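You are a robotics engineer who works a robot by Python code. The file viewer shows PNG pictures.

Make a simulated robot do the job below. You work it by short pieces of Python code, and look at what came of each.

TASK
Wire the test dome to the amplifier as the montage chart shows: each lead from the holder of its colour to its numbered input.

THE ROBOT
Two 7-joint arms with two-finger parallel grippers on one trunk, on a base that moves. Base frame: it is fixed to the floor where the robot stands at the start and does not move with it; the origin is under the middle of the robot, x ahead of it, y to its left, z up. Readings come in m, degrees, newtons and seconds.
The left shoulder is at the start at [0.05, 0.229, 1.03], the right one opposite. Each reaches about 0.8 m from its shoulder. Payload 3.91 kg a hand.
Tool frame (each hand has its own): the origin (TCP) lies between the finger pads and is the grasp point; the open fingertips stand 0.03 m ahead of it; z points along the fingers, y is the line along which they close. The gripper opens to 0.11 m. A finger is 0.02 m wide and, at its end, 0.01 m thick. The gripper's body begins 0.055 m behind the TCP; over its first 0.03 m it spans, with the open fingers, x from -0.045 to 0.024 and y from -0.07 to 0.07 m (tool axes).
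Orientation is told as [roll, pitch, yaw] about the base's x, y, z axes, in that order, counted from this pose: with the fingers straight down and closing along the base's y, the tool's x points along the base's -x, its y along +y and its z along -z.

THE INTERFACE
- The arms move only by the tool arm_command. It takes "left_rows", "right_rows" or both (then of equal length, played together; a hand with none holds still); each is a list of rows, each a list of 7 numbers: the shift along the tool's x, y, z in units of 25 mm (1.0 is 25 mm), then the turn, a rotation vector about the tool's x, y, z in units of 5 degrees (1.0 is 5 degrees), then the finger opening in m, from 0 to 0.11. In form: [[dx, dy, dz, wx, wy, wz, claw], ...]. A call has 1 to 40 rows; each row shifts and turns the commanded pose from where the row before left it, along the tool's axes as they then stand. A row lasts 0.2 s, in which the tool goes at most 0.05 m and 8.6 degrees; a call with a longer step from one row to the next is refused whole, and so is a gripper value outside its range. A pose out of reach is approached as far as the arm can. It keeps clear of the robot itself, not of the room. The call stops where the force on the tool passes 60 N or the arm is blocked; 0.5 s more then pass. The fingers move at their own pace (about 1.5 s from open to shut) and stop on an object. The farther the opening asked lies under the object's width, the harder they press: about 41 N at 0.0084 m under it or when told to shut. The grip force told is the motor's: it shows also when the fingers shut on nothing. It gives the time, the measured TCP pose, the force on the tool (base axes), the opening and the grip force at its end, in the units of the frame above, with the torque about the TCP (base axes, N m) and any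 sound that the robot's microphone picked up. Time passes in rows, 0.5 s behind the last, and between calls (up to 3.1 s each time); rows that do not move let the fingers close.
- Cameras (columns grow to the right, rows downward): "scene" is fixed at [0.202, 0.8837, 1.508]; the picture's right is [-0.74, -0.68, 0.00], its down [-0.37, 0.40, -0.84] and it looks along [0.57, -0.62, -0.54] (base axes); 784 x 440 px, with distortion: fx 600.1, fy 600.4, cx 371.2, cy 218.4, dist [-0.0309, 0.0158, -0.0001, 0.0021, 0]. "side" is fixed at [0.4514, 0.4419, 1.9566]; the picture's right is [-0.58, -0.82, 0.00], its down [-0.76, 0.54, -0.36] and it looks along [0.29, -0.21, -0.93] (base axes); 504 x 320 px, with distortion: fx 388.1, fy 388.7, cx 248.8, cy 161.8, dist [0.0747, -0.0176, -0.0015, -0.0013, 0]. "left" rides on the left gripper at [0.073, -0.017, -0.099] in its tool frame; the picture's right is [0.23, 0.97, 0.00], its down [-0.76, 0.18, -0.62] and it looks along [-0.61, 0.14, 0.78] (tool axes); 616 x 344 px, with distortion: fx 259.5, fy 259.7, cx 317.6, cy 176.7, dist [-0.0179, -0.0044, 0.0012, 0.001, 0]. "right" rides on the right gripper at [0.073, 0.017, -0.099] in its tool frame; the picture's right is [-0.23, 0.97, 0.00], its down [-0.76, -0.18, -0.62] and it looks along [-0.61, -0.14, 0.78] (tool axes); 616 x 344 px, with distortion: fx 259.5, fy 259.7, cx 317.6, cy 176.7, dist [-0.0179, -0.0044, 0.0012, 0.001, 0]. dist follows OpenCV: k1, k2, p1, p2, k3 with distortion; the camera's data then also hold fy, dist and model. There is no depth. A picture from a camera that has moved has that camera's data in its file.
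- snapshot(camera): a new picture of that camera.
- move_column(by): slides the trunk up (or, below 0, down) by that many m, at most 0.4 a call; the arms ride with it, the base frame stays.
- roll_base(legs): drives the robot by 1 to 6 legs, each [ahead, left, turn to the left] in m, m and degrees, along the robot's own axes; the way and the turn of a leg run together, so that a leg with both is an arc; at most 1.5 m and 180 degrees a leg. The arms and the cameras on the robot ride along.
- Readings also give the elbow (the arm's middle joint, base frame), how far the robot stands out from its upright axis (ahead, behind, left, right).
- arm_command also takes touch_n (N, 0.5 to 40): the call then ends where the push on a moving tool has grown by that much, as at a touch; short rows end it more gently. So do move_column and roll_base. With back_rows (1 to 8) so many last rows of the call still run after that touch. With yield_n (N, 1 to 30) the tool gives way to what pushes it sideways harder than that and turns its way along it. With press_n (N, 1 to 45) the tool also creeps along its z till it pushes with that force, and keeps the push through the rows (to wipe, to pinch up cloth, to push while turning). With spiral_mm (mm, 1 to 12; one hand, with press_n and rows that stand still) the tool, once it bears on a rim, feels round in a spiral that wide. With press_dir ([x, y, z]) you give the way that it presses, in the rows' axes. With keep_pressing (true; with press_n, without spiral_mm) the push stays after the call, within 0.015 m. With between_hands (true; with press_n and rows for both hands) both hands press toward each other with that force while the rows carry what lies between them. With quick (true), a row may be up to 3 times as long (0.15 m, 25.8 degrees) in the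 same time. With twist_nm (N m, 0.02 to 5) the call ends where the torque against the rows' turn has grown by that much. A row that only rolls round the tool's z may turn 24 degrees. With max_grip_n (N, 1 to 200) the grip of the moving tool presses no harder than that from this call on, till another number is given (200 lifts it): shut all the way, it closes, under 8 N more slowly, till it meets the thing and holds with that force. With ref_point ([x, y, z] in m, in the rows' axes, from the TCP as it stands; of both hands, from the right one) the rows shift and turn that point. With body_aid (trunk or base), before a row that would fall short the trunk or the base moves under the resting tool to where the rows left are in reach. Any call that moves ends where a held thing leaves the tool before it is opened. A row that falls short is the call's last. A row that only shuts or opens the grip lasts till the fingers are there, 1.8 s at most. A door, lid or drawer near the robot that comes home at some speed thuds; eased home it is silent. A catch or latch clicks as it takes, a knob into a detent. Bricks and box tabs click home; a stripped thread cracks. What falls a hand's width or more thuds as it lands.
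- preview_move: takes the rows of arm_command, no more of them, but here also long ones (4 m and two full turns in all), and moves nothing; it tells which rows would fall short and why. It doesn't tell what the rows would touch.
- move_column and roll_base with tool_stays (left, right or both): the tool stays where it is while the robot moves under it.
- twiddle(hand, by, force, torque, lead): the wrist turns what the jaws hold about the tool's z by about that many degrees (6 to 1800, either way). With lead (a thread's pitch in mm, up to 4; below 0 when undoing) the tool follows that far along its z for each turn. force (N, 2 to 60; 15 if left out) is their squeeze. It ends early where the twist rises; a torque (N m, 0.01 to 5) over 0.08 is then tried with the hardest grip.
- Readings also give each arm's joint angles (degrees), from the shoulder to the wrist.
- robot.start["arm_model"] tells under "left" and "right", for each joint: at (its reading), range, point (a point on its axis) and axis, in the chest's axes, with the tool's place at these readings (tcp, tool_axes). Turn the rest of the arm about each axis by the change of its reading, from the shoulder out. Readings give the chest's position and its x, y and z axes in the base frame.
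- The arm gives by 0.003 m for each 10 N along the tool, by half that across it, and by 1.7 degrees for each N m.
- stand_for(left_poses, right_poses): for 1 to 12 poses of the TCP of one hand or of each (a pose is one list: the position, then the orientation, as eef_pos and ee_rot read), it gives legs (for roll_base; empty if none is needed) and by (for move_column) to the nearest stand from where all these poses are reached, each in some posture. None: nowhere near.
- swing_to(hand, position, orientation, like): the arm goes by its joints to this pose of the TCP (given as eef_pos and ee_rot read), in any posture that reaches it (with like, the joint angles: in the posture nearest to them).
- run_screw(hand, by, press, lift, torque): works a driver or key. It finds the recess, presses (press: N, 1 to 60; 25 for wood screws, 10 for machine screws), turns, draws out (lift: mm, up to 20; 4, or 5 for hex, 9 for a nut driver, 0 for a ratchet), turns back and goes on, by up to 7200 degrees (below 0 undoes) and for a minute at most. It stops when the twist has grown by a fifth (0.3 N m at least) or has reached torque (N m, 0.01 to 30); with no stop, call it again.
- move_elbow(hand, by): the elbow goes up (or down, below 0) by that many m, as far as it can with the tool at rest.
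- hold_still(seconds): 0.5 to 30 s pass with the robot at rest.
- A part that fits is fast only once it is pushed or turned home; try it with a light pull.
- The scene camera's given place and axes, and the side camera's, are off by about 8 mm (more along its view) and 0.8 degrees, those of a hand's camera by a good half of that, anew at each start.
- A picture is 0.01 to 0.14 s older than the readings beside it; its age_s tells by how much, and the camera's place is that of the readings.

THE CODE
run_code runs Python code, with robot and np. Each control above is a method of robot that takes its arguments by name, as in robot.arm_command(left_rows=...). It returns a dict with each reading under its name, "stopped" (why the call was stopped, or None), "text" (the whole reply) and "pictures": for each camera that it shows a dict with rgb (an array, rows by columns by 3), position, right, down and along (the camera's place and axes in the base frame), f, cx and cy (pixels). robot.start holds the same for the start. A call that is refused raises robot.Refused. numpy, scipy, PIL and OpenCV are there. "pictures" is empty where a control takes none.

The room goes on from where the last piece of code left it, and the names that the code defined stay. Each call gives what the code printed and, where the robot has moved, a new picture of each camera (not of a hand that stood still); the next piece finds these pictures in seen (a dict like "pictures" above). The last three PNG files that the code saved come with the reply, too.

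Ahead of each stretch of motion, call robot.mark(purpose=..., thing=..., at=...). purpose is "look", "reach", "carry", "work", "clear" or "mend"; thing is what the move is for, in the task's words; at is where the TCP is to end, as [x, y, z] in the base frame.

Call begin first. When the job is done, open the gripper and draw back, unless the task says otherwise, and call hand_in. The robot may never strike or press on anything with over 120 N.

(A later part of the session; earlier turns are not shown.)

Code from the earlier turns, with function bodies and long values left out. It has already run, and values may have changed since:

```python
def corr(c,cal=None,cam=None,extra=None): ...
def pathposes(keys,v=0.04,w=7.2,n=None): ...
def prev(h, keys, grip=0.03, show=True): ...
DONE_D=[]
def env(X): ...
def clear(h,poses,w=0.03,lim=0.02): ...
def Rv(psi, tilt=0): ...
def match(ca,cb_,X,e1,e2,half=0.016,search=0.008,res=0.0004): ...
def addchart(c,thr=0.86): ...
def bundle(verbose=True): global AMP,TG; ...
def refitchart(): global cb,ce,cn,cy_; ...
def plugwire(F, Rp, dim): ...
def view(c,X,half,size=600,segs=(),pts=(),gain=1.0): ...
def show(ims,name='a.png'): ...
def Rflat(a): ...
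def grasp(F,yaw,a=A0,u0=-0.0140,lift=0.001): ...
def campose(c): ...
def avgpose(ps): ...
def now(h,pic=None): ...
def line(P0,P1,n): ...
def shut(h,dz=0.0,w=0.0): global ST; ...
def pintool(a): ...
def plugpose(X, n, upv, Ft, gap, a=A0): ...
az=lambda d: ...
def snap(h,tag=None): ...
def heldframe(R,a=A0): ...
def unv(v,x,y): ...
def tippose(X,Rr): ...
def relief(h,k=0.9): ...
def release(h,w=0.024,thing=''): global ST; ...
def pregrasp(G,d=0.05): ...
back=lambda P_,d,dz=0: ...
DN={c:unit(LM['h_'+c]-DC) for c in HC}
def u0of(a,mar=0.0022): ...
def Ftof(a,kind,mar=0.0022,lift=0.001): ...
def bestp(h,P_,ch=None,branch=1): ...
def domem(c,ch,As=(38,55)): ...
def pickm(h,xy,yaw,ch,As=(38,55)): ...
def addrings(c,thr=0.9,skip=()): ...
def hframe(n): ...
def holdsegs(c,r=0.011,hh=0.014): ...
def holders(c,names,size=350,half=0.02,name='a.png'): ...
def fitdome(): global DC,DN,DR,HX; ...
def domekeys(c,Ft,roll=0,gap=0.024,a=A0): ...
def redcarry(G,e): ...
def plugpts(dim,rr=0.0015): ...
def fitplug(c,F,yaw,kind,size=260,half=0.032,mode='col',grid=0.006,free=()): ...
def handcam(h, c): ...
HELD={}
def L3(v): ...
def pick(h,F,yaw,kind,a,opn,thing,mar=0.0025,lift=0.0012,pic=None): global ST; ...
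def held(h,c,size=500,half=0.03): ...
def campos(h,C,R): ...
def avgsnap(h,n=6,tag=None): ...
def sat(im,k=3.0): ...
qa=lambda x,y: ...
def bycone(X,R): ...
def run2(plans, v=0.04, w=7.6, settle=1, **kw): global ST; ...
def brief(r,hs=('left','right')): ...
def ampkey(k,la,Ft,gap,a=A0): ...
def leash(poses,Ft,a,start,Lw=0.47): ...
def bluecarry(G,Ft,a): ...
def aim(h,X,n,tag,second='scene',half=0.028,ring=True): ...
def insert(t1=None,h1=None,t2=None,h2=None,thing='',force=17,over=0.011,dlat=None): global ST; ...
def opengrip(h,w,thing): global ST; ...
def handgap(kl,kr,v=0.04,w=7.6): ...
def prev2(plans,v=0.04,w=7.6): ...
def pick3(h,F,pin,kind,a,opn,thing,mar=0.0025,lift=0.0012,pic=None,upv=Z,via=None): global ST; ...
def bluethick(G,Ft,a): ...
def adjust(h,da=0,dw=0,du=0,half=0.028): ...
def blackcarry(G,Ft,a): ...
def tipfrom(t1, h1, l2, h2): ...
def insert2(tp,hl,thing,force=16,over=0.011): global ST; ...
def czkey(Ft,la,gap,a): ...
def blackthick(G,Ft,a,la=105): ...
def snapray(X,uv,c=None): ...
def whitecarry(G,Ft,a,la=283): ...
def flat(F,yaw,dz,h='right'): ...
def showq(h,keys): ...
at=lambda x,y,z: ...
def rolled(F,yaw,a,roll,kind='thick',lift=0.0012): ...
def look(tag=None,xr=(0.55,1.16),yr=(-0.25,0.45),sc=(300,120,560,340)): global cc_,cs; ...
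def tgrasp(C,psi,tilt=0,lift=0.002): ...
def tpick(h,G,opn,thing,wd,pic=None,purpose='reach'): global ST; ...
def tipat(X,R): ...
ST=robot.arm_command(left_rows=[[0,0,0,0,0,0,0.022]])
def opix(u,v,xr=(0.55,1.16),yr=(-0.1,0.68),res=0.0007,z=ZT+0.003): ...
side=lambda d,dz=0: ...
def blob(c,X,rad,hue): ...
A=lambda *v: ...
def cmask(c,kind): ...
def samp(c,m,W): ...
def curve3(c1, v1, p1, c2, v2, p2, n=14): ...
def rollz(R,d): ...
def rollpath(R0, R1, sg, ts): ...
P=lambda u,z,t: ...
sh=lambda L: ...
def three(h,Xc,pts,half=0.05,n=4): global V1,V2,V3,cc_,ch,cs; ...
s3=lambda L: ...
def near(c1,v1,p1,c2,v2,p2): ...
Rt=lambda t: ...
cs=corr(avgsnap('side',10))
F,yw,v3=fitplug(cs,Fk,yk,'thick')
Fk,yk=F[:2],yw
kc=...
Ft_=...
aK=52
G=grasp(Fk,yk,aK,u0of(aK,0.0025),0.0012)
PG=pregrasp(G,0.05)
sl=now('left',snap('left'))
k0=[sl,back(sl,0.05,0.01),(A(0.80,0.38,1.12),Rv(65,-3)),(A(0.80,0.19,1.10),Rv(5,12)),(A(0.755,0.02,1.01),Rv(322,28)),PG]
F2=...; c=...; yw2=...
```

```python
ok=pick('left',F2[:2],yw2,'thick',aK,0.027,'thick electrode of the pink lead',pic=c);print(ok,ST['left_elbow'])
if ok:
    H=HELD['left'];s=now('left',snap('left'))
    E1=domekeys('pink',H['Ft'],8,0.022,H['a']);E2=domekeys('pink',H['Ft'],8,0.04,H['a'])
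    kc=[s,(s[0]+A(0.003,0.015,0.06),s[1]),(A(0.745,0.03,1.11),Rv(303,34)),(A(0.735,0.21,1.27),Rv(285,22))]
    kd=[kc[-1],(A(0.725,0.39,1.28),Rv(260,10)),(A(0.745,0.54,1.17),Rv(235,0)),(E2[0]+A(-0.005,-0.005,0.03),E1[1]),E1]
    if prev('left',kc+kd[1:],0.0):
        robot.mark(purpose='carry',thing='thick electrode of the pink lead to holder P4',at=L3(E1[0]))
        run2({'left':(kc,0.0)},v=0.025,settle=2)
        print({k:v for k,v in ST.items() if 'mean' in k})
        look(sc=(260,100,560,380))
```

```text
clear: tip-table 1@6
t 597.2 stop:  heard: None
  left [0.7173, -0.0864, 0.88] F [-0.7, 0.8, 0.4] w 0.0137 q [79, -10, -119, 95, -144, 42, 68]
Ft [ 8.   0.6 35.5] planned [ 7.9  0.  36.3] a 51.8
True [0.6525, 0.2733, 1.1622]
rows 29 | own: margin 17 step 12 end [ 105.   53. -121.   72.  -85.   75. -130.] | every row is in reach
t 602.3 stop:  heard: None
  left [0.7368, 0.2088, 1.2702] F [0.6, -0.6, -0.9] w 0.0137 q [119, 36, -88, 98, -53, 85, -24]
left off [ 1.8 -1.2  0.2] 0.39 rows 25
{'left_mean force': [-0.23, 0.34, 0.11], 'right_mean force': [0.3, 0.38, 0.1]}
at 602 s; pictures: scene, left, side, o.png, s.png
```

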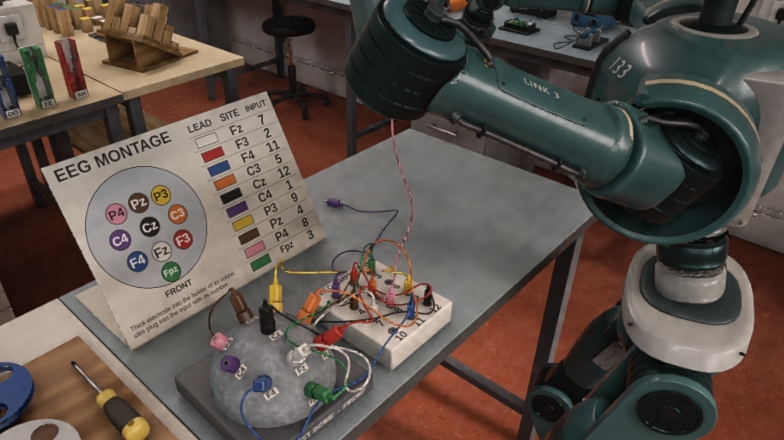

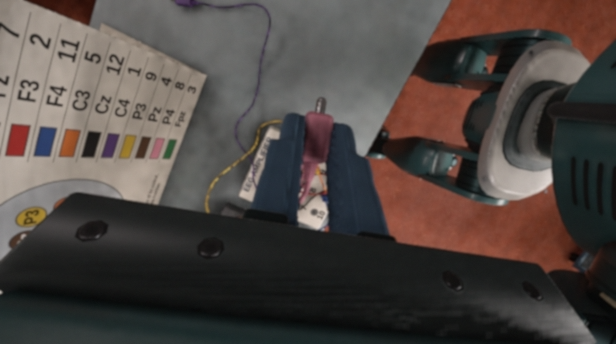

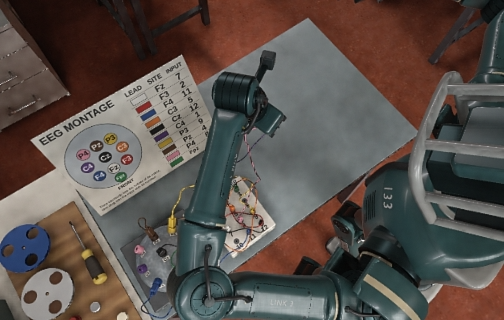

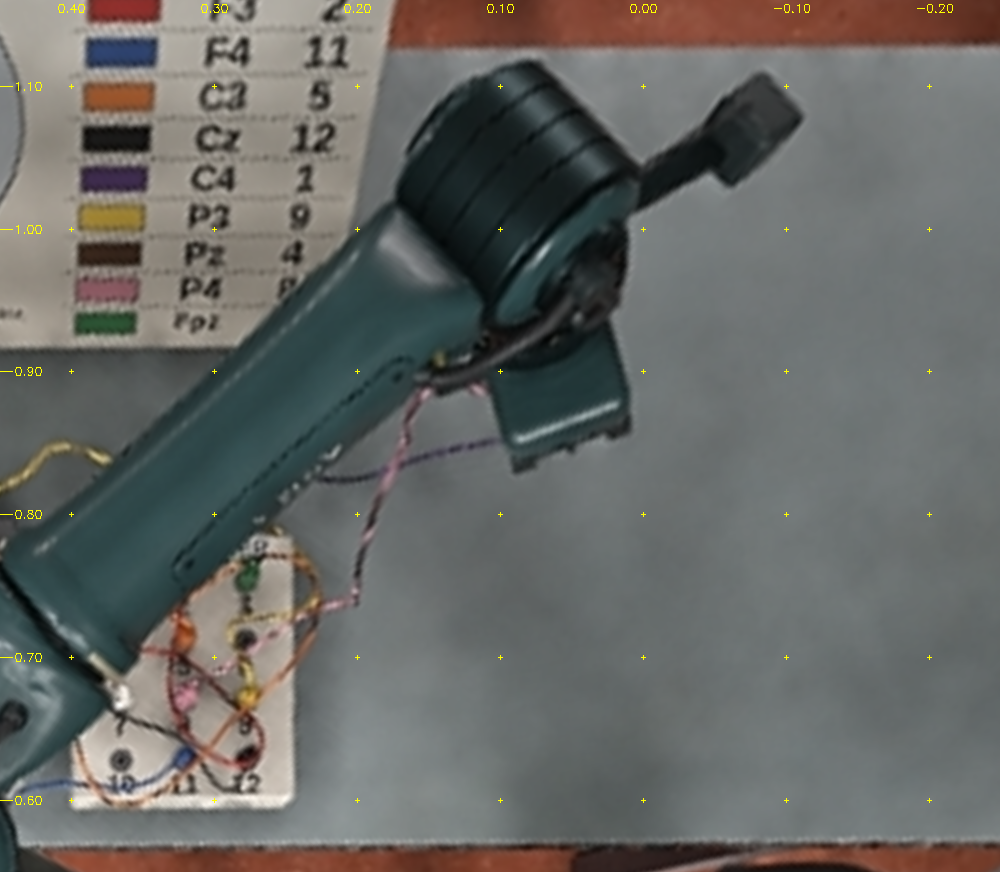

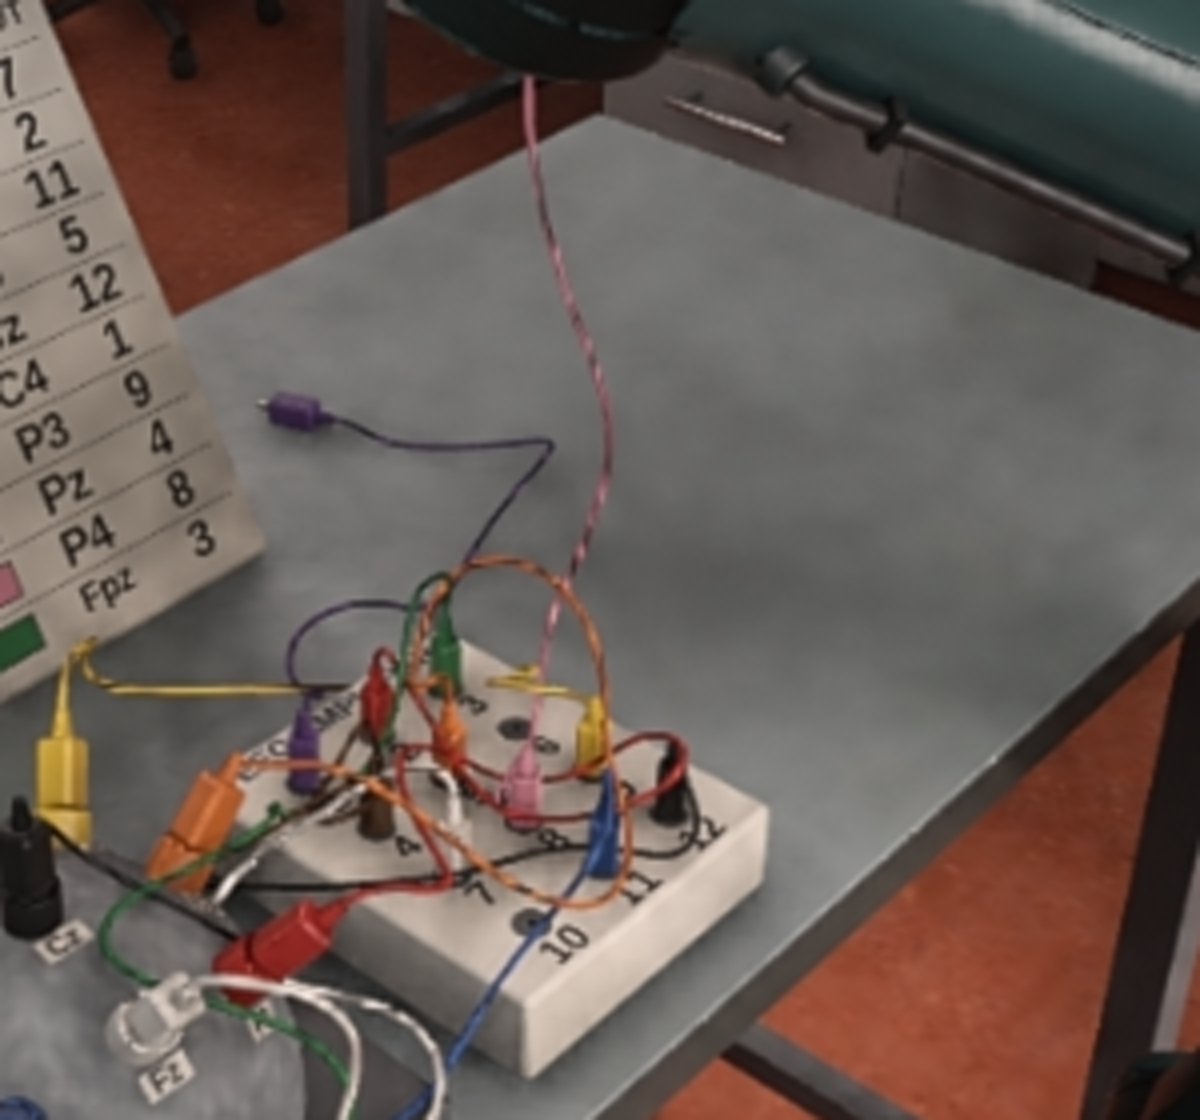

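```python
s=now('left',snap('left'))
k=[s,(A(0.725,0.36,1.285),Rv(263,11)),(A(0.735,0.49,1.21),Rv(242,3))]
run2({'left':(k,0.0)},v=0.02,settle=4)
print({k_:v for k_,v in ST.items() if 'mean' in k_})
look(sc=(200,100,500,380))
```

```text
t 606.8 stop:  heard: None
  left [0.7359, 0.4913, 1.2122] F [0.4, 0.3, -0.2] w 0.0137 q [118, 53, -99, 81, -72, 106, -104]
left off [0.9 1.3 2.2] 0.22 rows 22
{'left_mean force': [-0.01, 0.01, -0.16], 'right_mean force': [-0.02, 0.01, 0.34]}
at 607 s; pictures: scene, left, side, o.png, s.png
```

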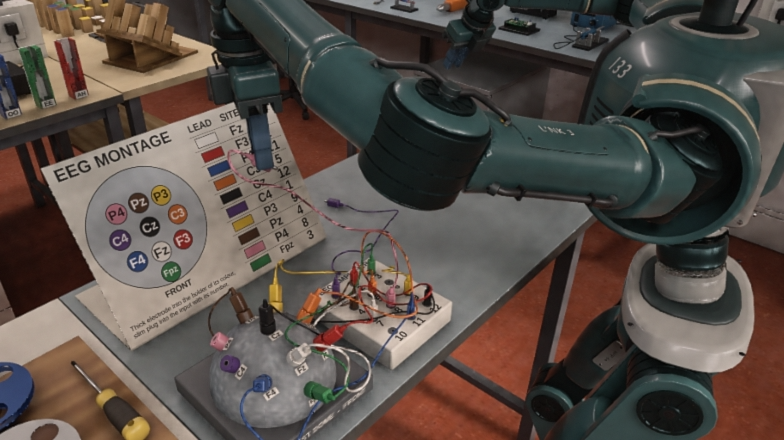

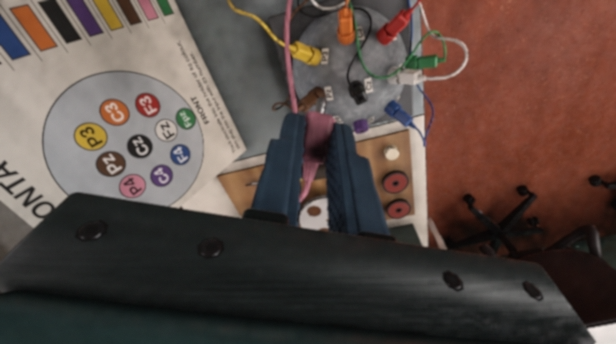

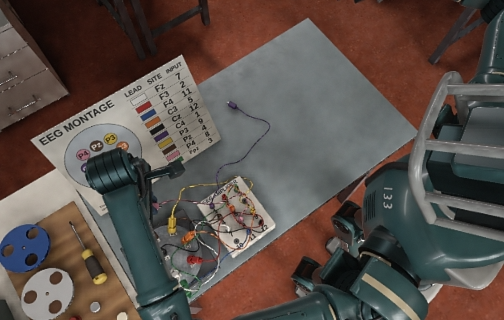

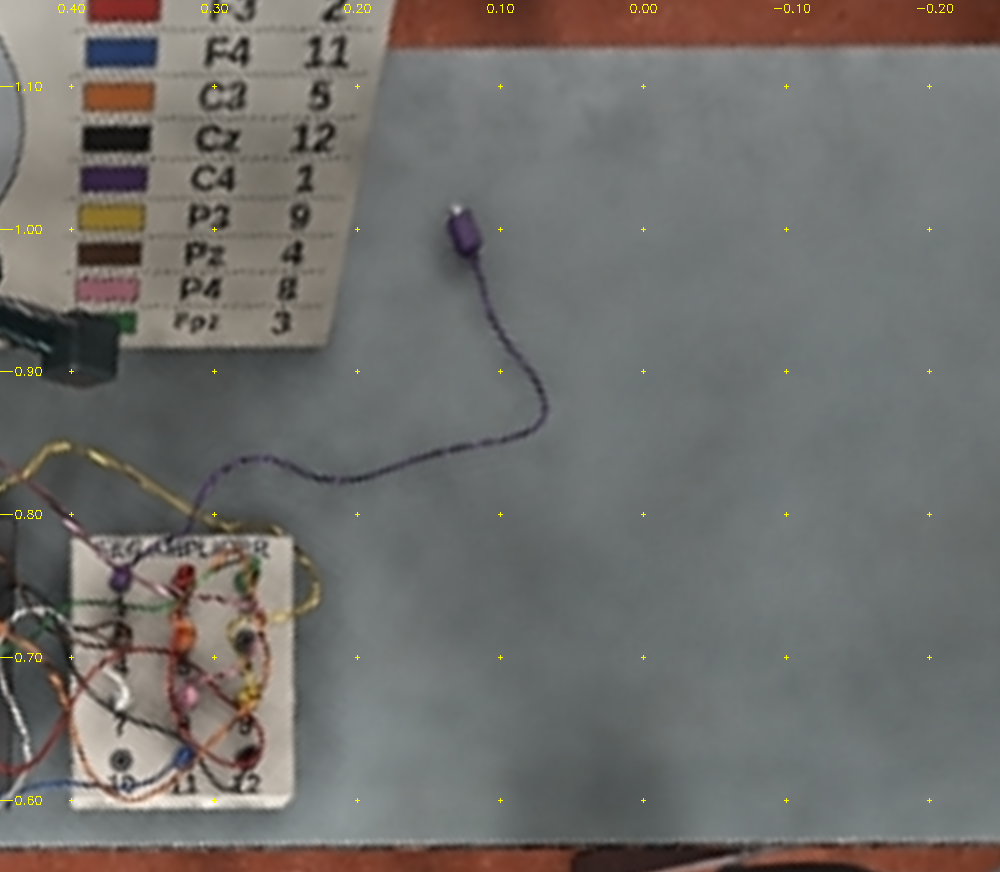

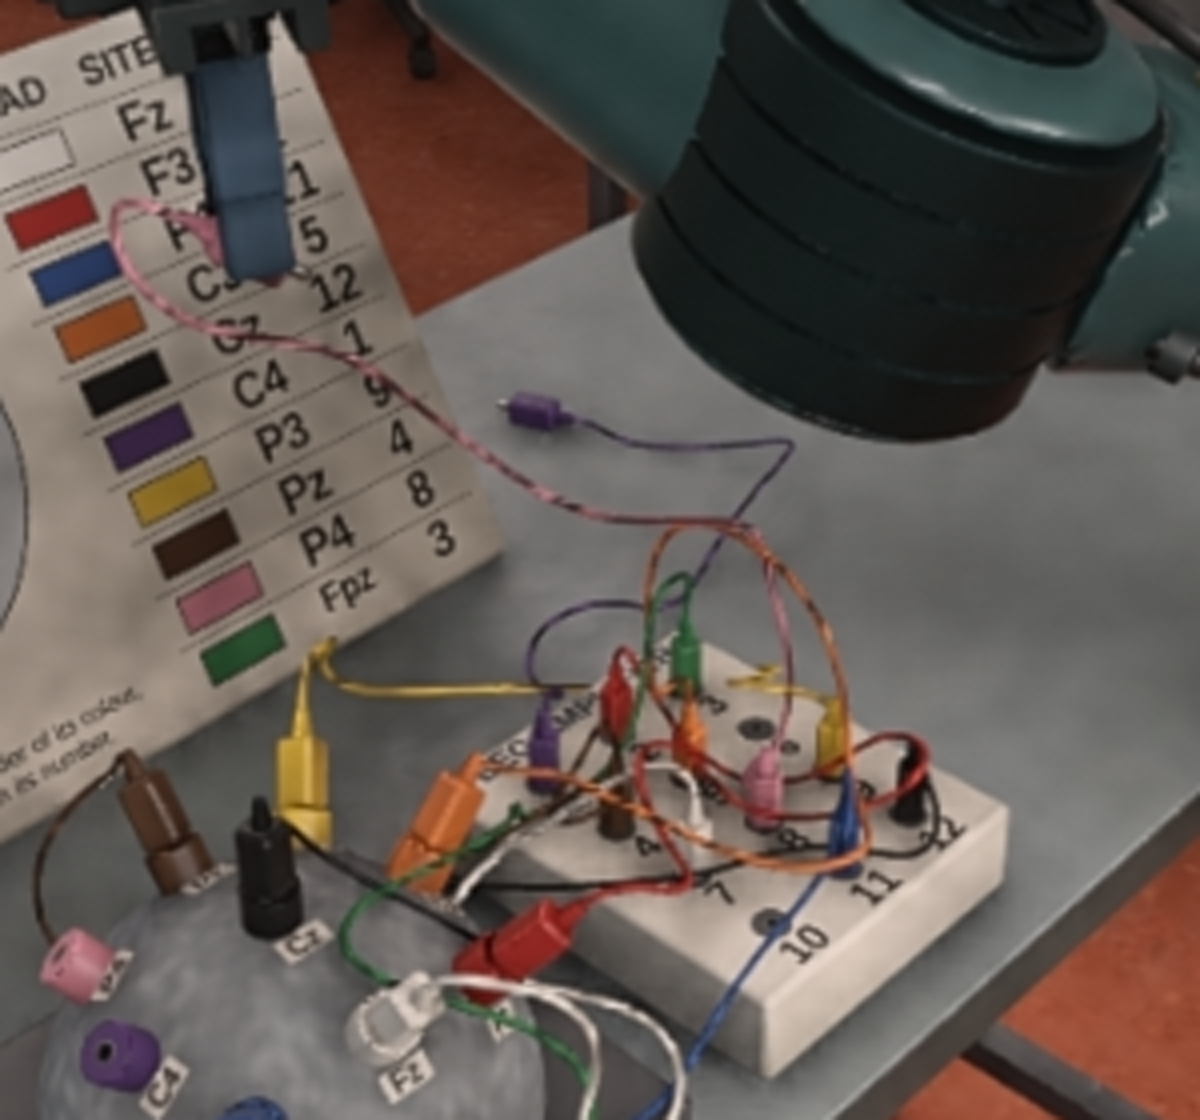

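```python
s=now('left',snap('left'))
k=[s,(A(0.755,0.57,1.12),Rv(226,-2)),(E2[0]+A(-0.002,-0.002,0.01),E1[1]),E1]
print(clear('left',pathposes(k),0.014,0.03))
if prev('left',k,0.0):
    run2({'left':(k,0.0)},v=0.018,settle=4)
    print({k_:v for k_,v in ST.items() if 'mean' in k_})
    seen['left']=avgsnap('left',4);aim('left',HX['pink'],DN['pink'],'kP',second='scene',ring=False)
    look(sc=(170,180,470,440))
```

```text
tip-hold 24@8 fing-dplug 29@8
rows 9 | own: margin 23 step 7 end [ 104.   53. -121.   72.  -85.   75. -130.] | every row is in reach
t 610.9 stop:  heard: None
  left [0.7621, 0.6027, 1.0076] F [0.0, 0.6, -1.0] w 0.0137 q [98, 55, -108, 72, -90, 79, -129]
left off [0.3 0.5 0.8] 0.5 rows 20
{'left_mean force': [-0.09, -0.35, -0.04], 'right_mean force': [-0.12, -0.07, 0.38]}
tip-hole [6.3 6.2 9.5] along 12.9 tilt 0.4
at 611 s; pictures: scene, left, side, a.png, o.png, s.png
```

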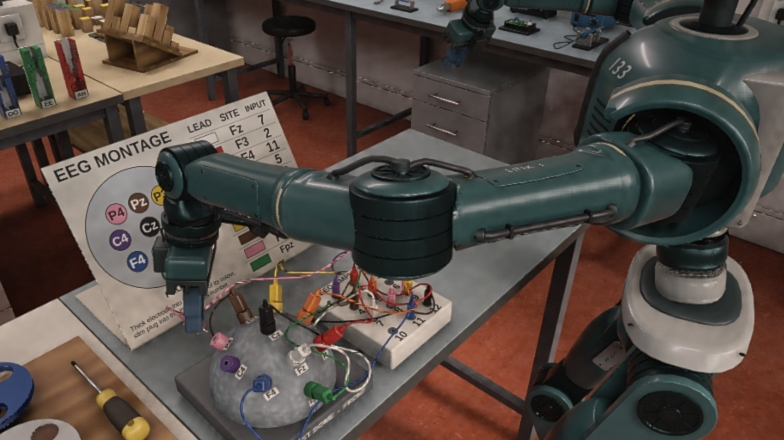

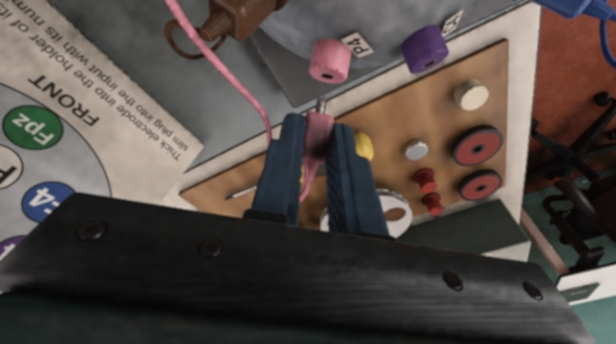

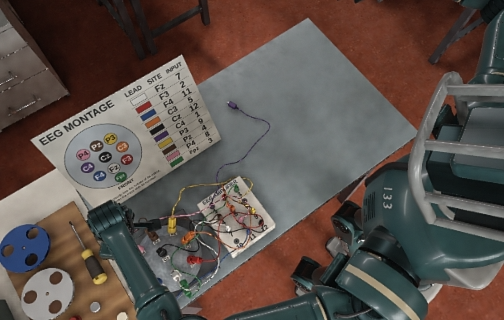

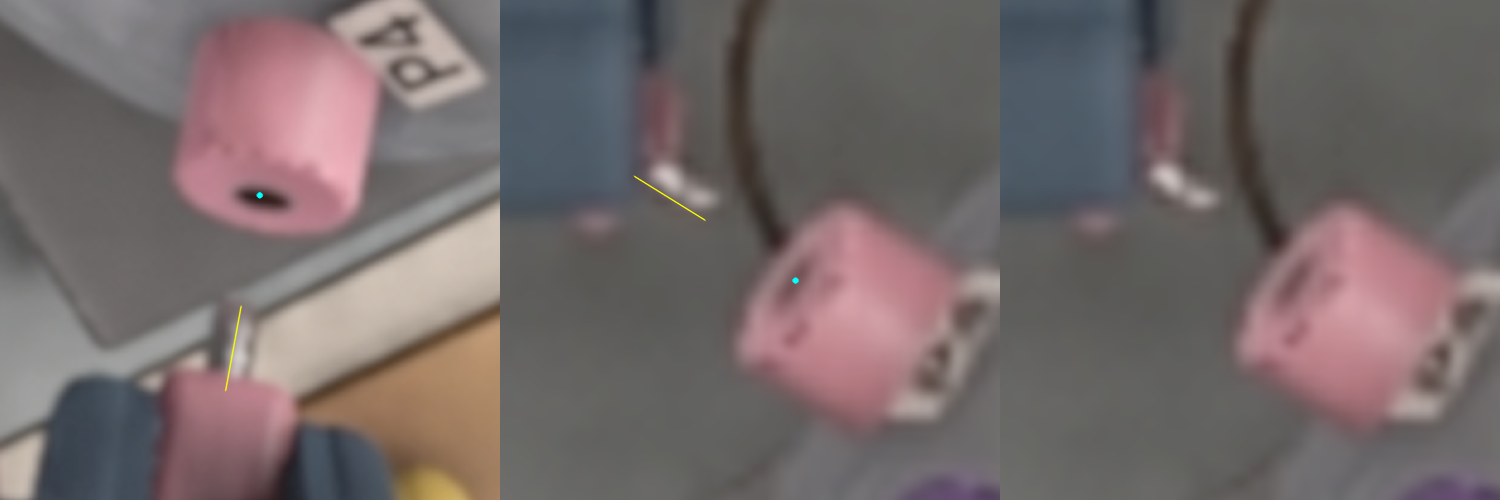

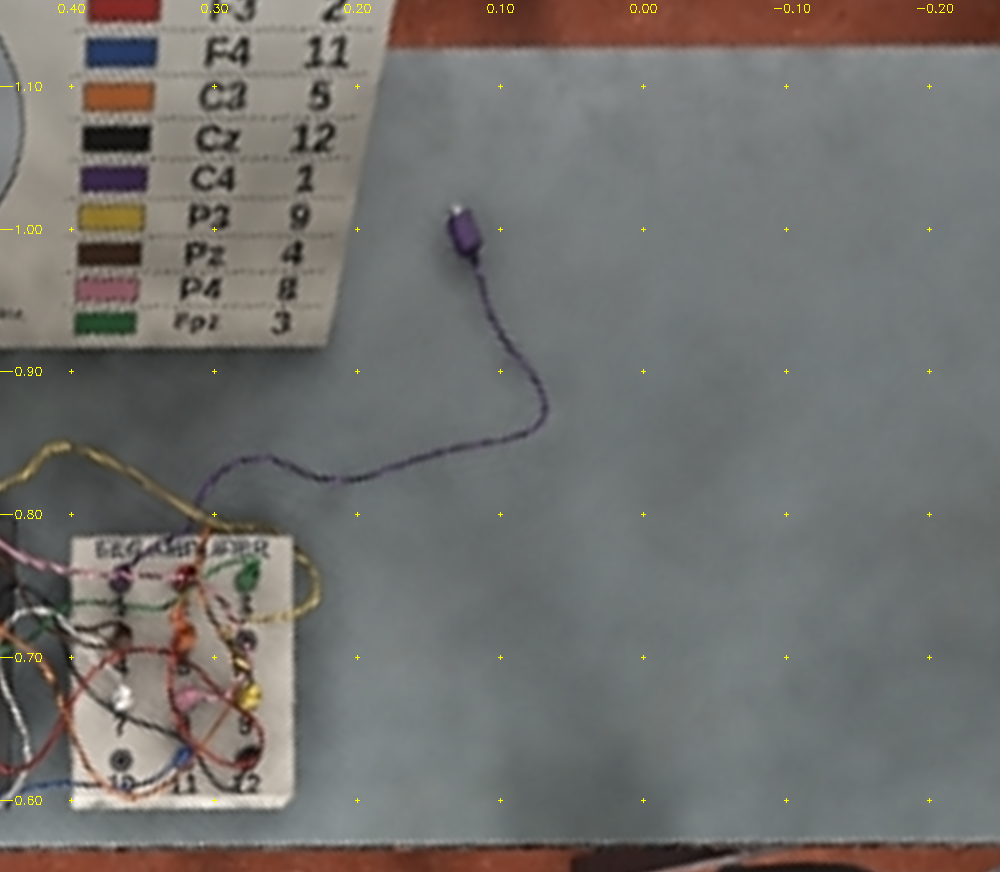

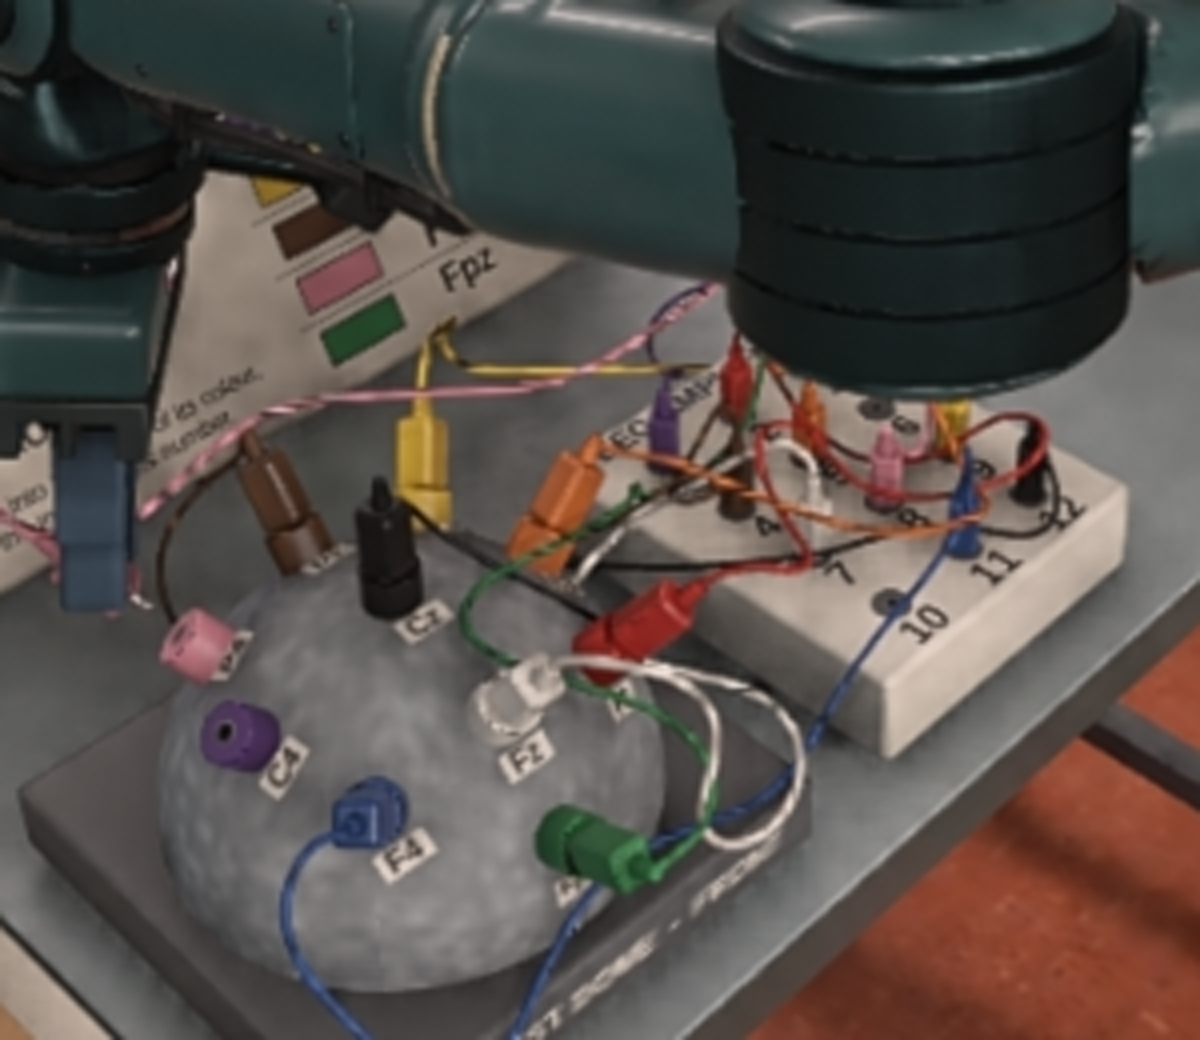

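```python
tp,hl=tipfrom((239,306),(264,197),(138,172,208,215),(294,279))
print(insert2(tp,hl,'thick electrode of the pink lead into holder P4'))
```

```text
tip vs model u,v,w [-0.1 -0.2  0.2] own shift [ 0.4 -0.4 -0.1]
shift [-0.1  0.8 -0.5] gap 13.0
t 614.4 stop: stopped in row 15 (left hand): the force on the tool changed by as much as was asked; the  heard: snap
  left [0.7506, 0.5917, 0.9914] F [1.8, 1.5, 0.6] w 0.0137 q [96, 57, -109, 77, -93, 77, -126]
depth 9.5 side [ 0.6  0.2 -0.6]
snap
at 614 s; pictures: scene, left, side, a.png
```

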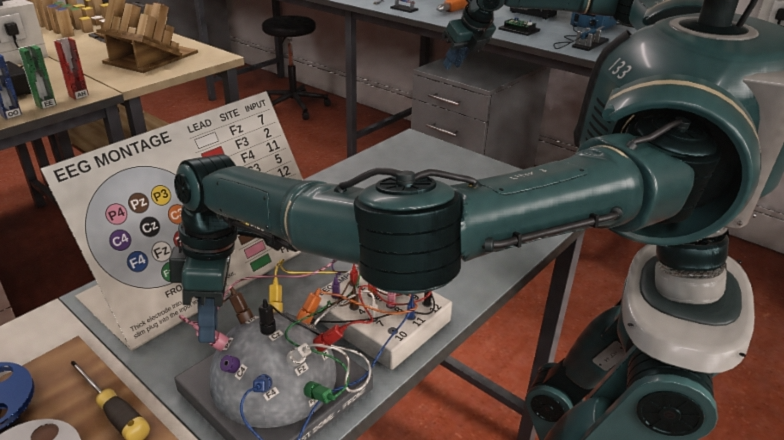

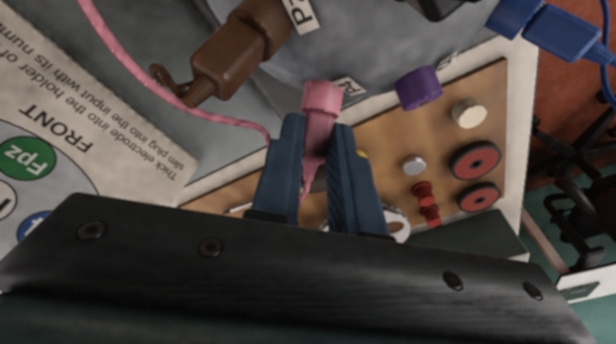

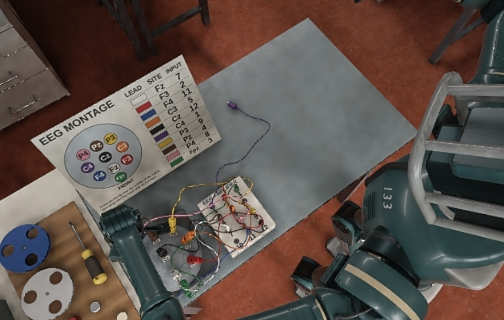

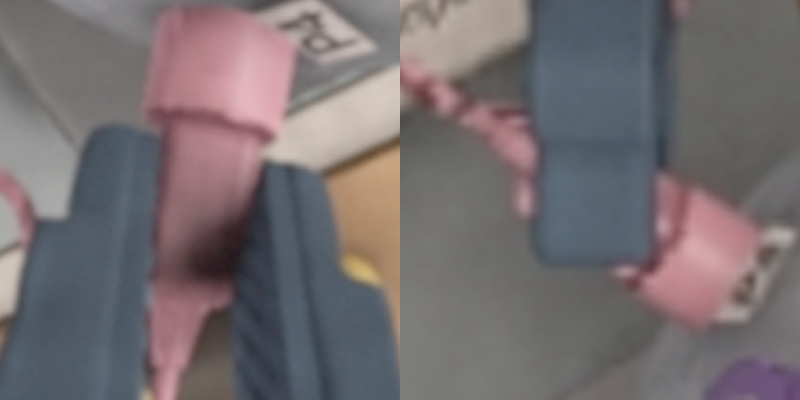

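```python
DONE_D.append('pink')
cs=corr(avgsnap('side',6))
F,yw,v3=fitplug(cs,A(1.008,0.130),18,'thick');Fp,yp=F[:2],yw;show([v3])
sl=now('left',snap('left'));aP=44;Ft_=Ftof(aP,'thick',0.0025,0.0012)
G=grasp(Fp,yp,aP,u0of(aP,0.0025),0.0012);PG=pregrasp(G,0.05)
k0=[sl,back(sl,0.055,0.01),(A(0.775,0.48,1.13),Rv(255,5)),(A(0.83,0.27,1.12),Rv(315,20)),(A(0.92,0.12,1.01),Rv(5,38)),PG]
showq('left',k0+[G]);prev('left',k0+[G],0.026);print(clear('left',pathposes(k0[1:]+[G]),0.026,0.05))
for roll in (-15,0):
    E1=domekeys('purple',Ft_,roll,0.022,aP);E2=domekeys('purple',Ft_,roll,0.04,aP)
    kc=[G,(G[0]+A(-0.01,-0.005,0.06),G[1]),(A(0.91,0.17,1.14),Rv(5,40)),(A(0.82,0.34,1.29),Rv(330,25)),(A(0.74,0.53,1.22),Rv(290,10)),(E2[0]+A(0.005,-0.005,0.04),E1[1]),E1]
    print(roll);prev('left',k0+kc,0.02);print(clear('left',pathposes(kc),0.014,0.04),'|',clear('left',[domekeys('purple',Ft_,roll,0.0,aP)],0.024,0.03))
showq('left',kc)
```

```text
fit [1.0054 0.131  0.857 ] yaw 21.6 moved [-2.6  1.   0. ] 
[0.75  0.592 0.991] 36 [  94.   58. -106.   78.  -95.   79. -126.]
[0.75  0.583 1.055] 29 [ 104.   58. -108.   81.  -91.   86. -126.]
[0.775 0.48  1.13 ] 24 [ 115.   49. -112.   79.  -69.   91.  -94.]
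[0.83 0.27 1.12] 44 [ 109.   36. -103.   95.  -73.   68.   -5.]
[0.92 0.12 1.01] 29 [  82.    6.  -92.   83. -134.   73.   73.]
[0.961 0.113 0.929] 15 [  76.   -8. -104.   59. -145.   68.   93.]
[0.977 0.12  0.879] 10 [  67.  -12.  -98.   45. -154.   61.   87.]
rows 28 | own: margin 10 step 11 end [  67.  -12.  -99.   45. -153.   61.   88.] | every row is in reach
tip-table 1@25 fing-table 18@25 body-table 34@25 tip-dplug 34@0
-15
rows 54 | own: margin 11 step 12 end [ 107.   75. -116.   85.  -84.   70. -109.] | every row is in reach
tip-table 20@0 tip-hold 25@27 fing-table 37@0 tip-dome 38@27 | tip-hold 8@0 tip-dome 16@0 tip-dplug 26@0 fing-dplug 29@0
0
rows 54 | own: margin 10 step 12 end [ 108.   66. -121.   78.  -82.   78.  -98.] | every row is in reach
tip-table 20@0 tip-hold 25@27 fing-table 37@0 tip-dome 38@27 tip-dplug 39@27 | tip-hold 8@0 tip-dome 16@0 tip-dplug 24@0
[0.977 0.12  0.879] 10 [  67.  -12.  -98.   45. -154.   61.   87.]
[0.967 0.115 0.939] 15 [  74.   -8.  -97.   59. -149.   70.   88.]
[0.91 0.17 1.14] 39 [  98.   16.  -90.   91. -119.   76.   69.]
[0.82 0.34 1.29] 37 [ 132.   40. -110.   84.  -58.   77.   -4.]
[0.74 0.53 1.22] 19 [ 134.   52. -128.   73.  -56.   94.  -71.]
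[0.7   0.636 1.066] 27 [ 107.   66. -110.   75.  -84.   88.  -99.]
[0.695 0.629 1.013] 32 [  97.   68. -105.   78.  -87.   83.  -97.]
at 614 s; pictures: scene, side, a.png
```

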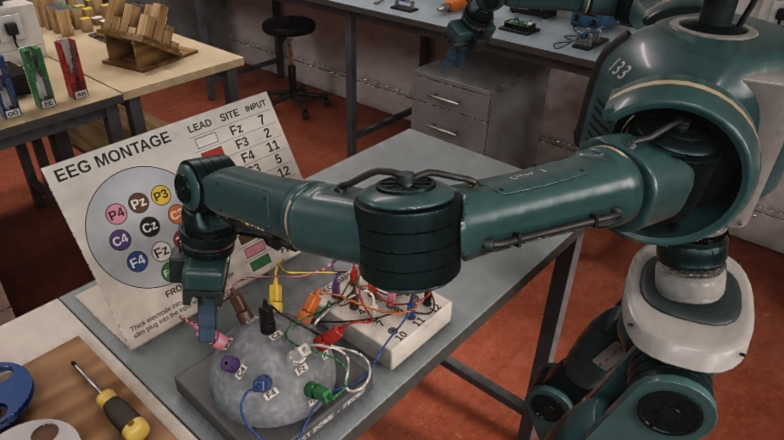

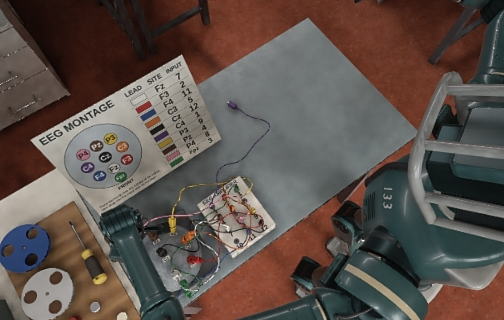

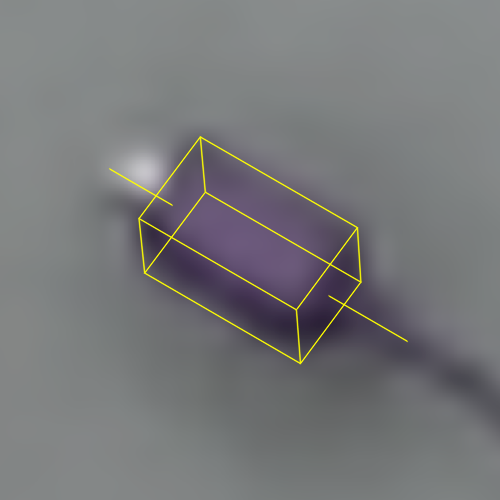

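```python
aP=45;G=grasp(Fp,yp-1,aP,u0of(aP,0.0025),0.0012);PG=pregrasp(G,0.05)
opengrip('left',0.022,'thick electrode of the pink lead')
sl=now('left',snap('left'))
k0=[sl,back(sl,0.055,0.01),(A(0.775,0.48,1.13),Rv(255,5)),(A(0.83,0.27,1.12),Rv(315,20)),(A(0.92,0.12,1.01),Rv(5,38)),PG]
if prev('left',k0+[G],0.026):
    run2({'left':(k0[:2],0.022)},v=0.018,settle=0)
    robot.mark(purpose='reach',thing='thick electrode of the purple lead',at=L3(G[0]))
    run2({'left':(k0[1:],((0,1),(0.022,0.028)))},v=0.04,settle=2);print(ST['left_elbow'])
    c=avgsnap('left',4);seen['left']=c;ch=handcam('left',c)
    F2,yw2,v2=fitplug(ch,Fp,yp,'thick');show([v2,view(ch,np.r_[Fp,0.855],0.06,500,gain=1.2)])
```

```text
t 615.1 stop:  heard: None
  left [0.751, 0.5917, 0.9913] F [-0.5, 0.5, -0.4] w 0.0218 q [96, 57, -109, 76, -92, 78, -127]
rows 28 | own: margin 11 step 11 end [  68.  -12.  -99.   46. -151.   61.   86.] | every row is in reach
t 616.7 stop:  heard: None
  left [0.7509, 0.5831, 1.0564] F [0.5, -0.6, 0.3] w 0.0218 q [102, 58, -106, 79, -91, 86, -126]
left off [-0.1 -0.   1. ] 0.19 rows 6
t 622.6 stop:  heard: None
  left [0.9622, 0.1158, 0.9282] F [-1.3, -0.6, -0.2] w 0.0278 q [84, -11, -118, 58, -131, 60, 99]
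left off [ 1.7  1.7 -1. ] 0.21 rows 26
[0.6585, 0.2689, 1.1937]
fit [1.0061 0.1311 0.857 ] yaw 21.4 moved [0.7 0.1 0. ]
at 623 s; pictures: scene, left, side, a.png
```

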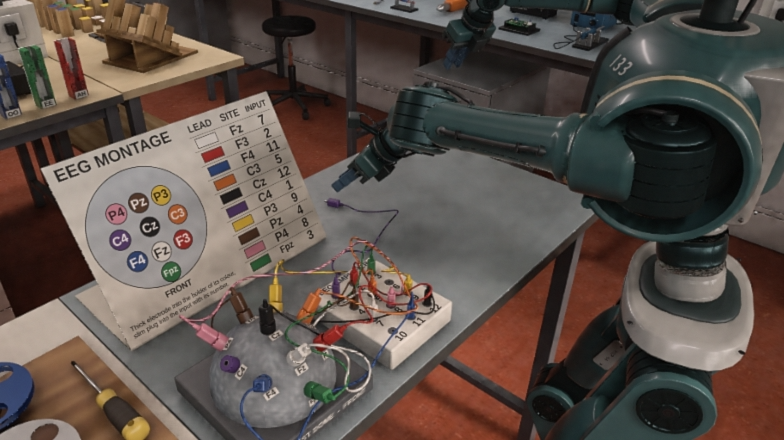

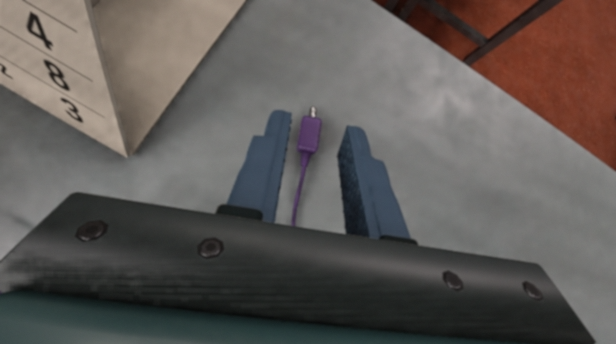

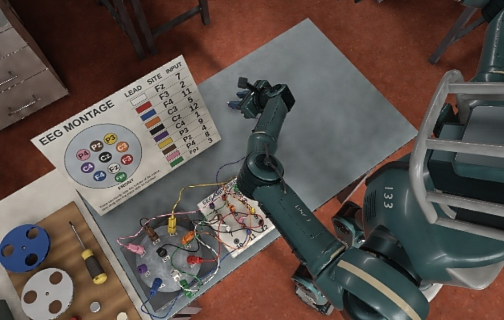

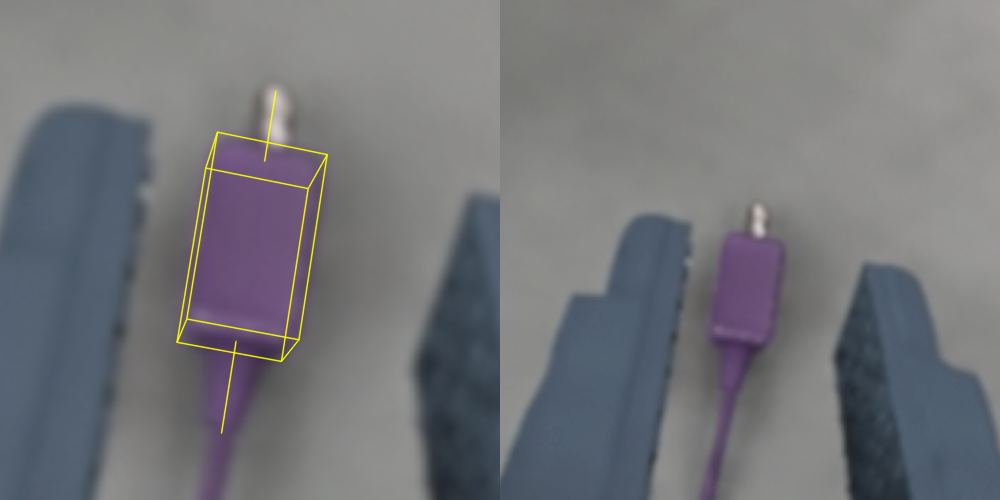

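```python
ok=pick('left',F2[:2],yw2-0.5,'thick',aP,0.027,'thick electrode of the purple lead',pic=c);print(ok,ST['left_elbow'])
if ok:
    H=HELD['left'];s=now('left',snap('left'))
    E1=domekeys('purple',H['Ft'],-8,0.022,H['a']);E2=domekeys('purple',H['Ft'],-8,0.04,H['a'])
    kc=[s,(s[0]+A(-0.015,-0.006,0.06),s[1]),(A(0.90,0.16,1.14),Rv(5,40)),(A(0.81,0.35,1.28),Rv(328,25))]
    kd=[kc[-1],(A(0.735,0.53,1.21),Rv(290,10)),(E2[0]+A(0.003,-0.005,0.04),E1[1]),E1]
    print(clear('left',pathposes(kc+kd[1:]),0.014,0.05))
    if prev('left',kc+kd[1:],0.0):
        robot.mark(purpose='carry',thing='thick electrode of the purple lead to holder C4',at=L3(E1[0]))
        run2({'left':(kc,0.0)},v=0.026,settle=2)
        print({k:v for k,v in ST.items() if 'mean' in k})
        look(sc=(200,100,500,380))
```

```text
clear: tip-table 1@6
t 624.8 stop:  heard: None
  left [0.9785, 0.1202, 0.8796] F [0.6, -0.1, -0.5] w 0.0137 q [76, -15, -120, 43, -132, 54, 94]
Ft [ 5.  -0.3 36.5] planned [ 5.9  0.  37.3] a 45.2
True [0.6494, 0.243, 1.1527]
tip-table 19@0 tip-hold 24@27 tip-dome 36@27 fing-table 37@0 tip-dplug 40@27 fing-dplug 47@27 fing-hold 50@27
rows 28 | own: margin 17 step 12 end [ 107.   71. -118.   84.  -85.   73. -102.] | every row is in reach
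t 629.9 stop:  heard: None
  left [0.8061, 0.3514, 1.2785] F [0.4, -0.3, -0.1] w 0.0135 q [117, 45, -89, 88, -69, 85, -1]
left off [-3.9  1.4 -1.5] 0.21 rows 25
{'left_mean force': [-0.04, 0.5, 0.06], 'right_mean force': [-0.28, -0.17, 0.28]}
at 630 s; pictures: scene, left, side, o.png, s.png
```

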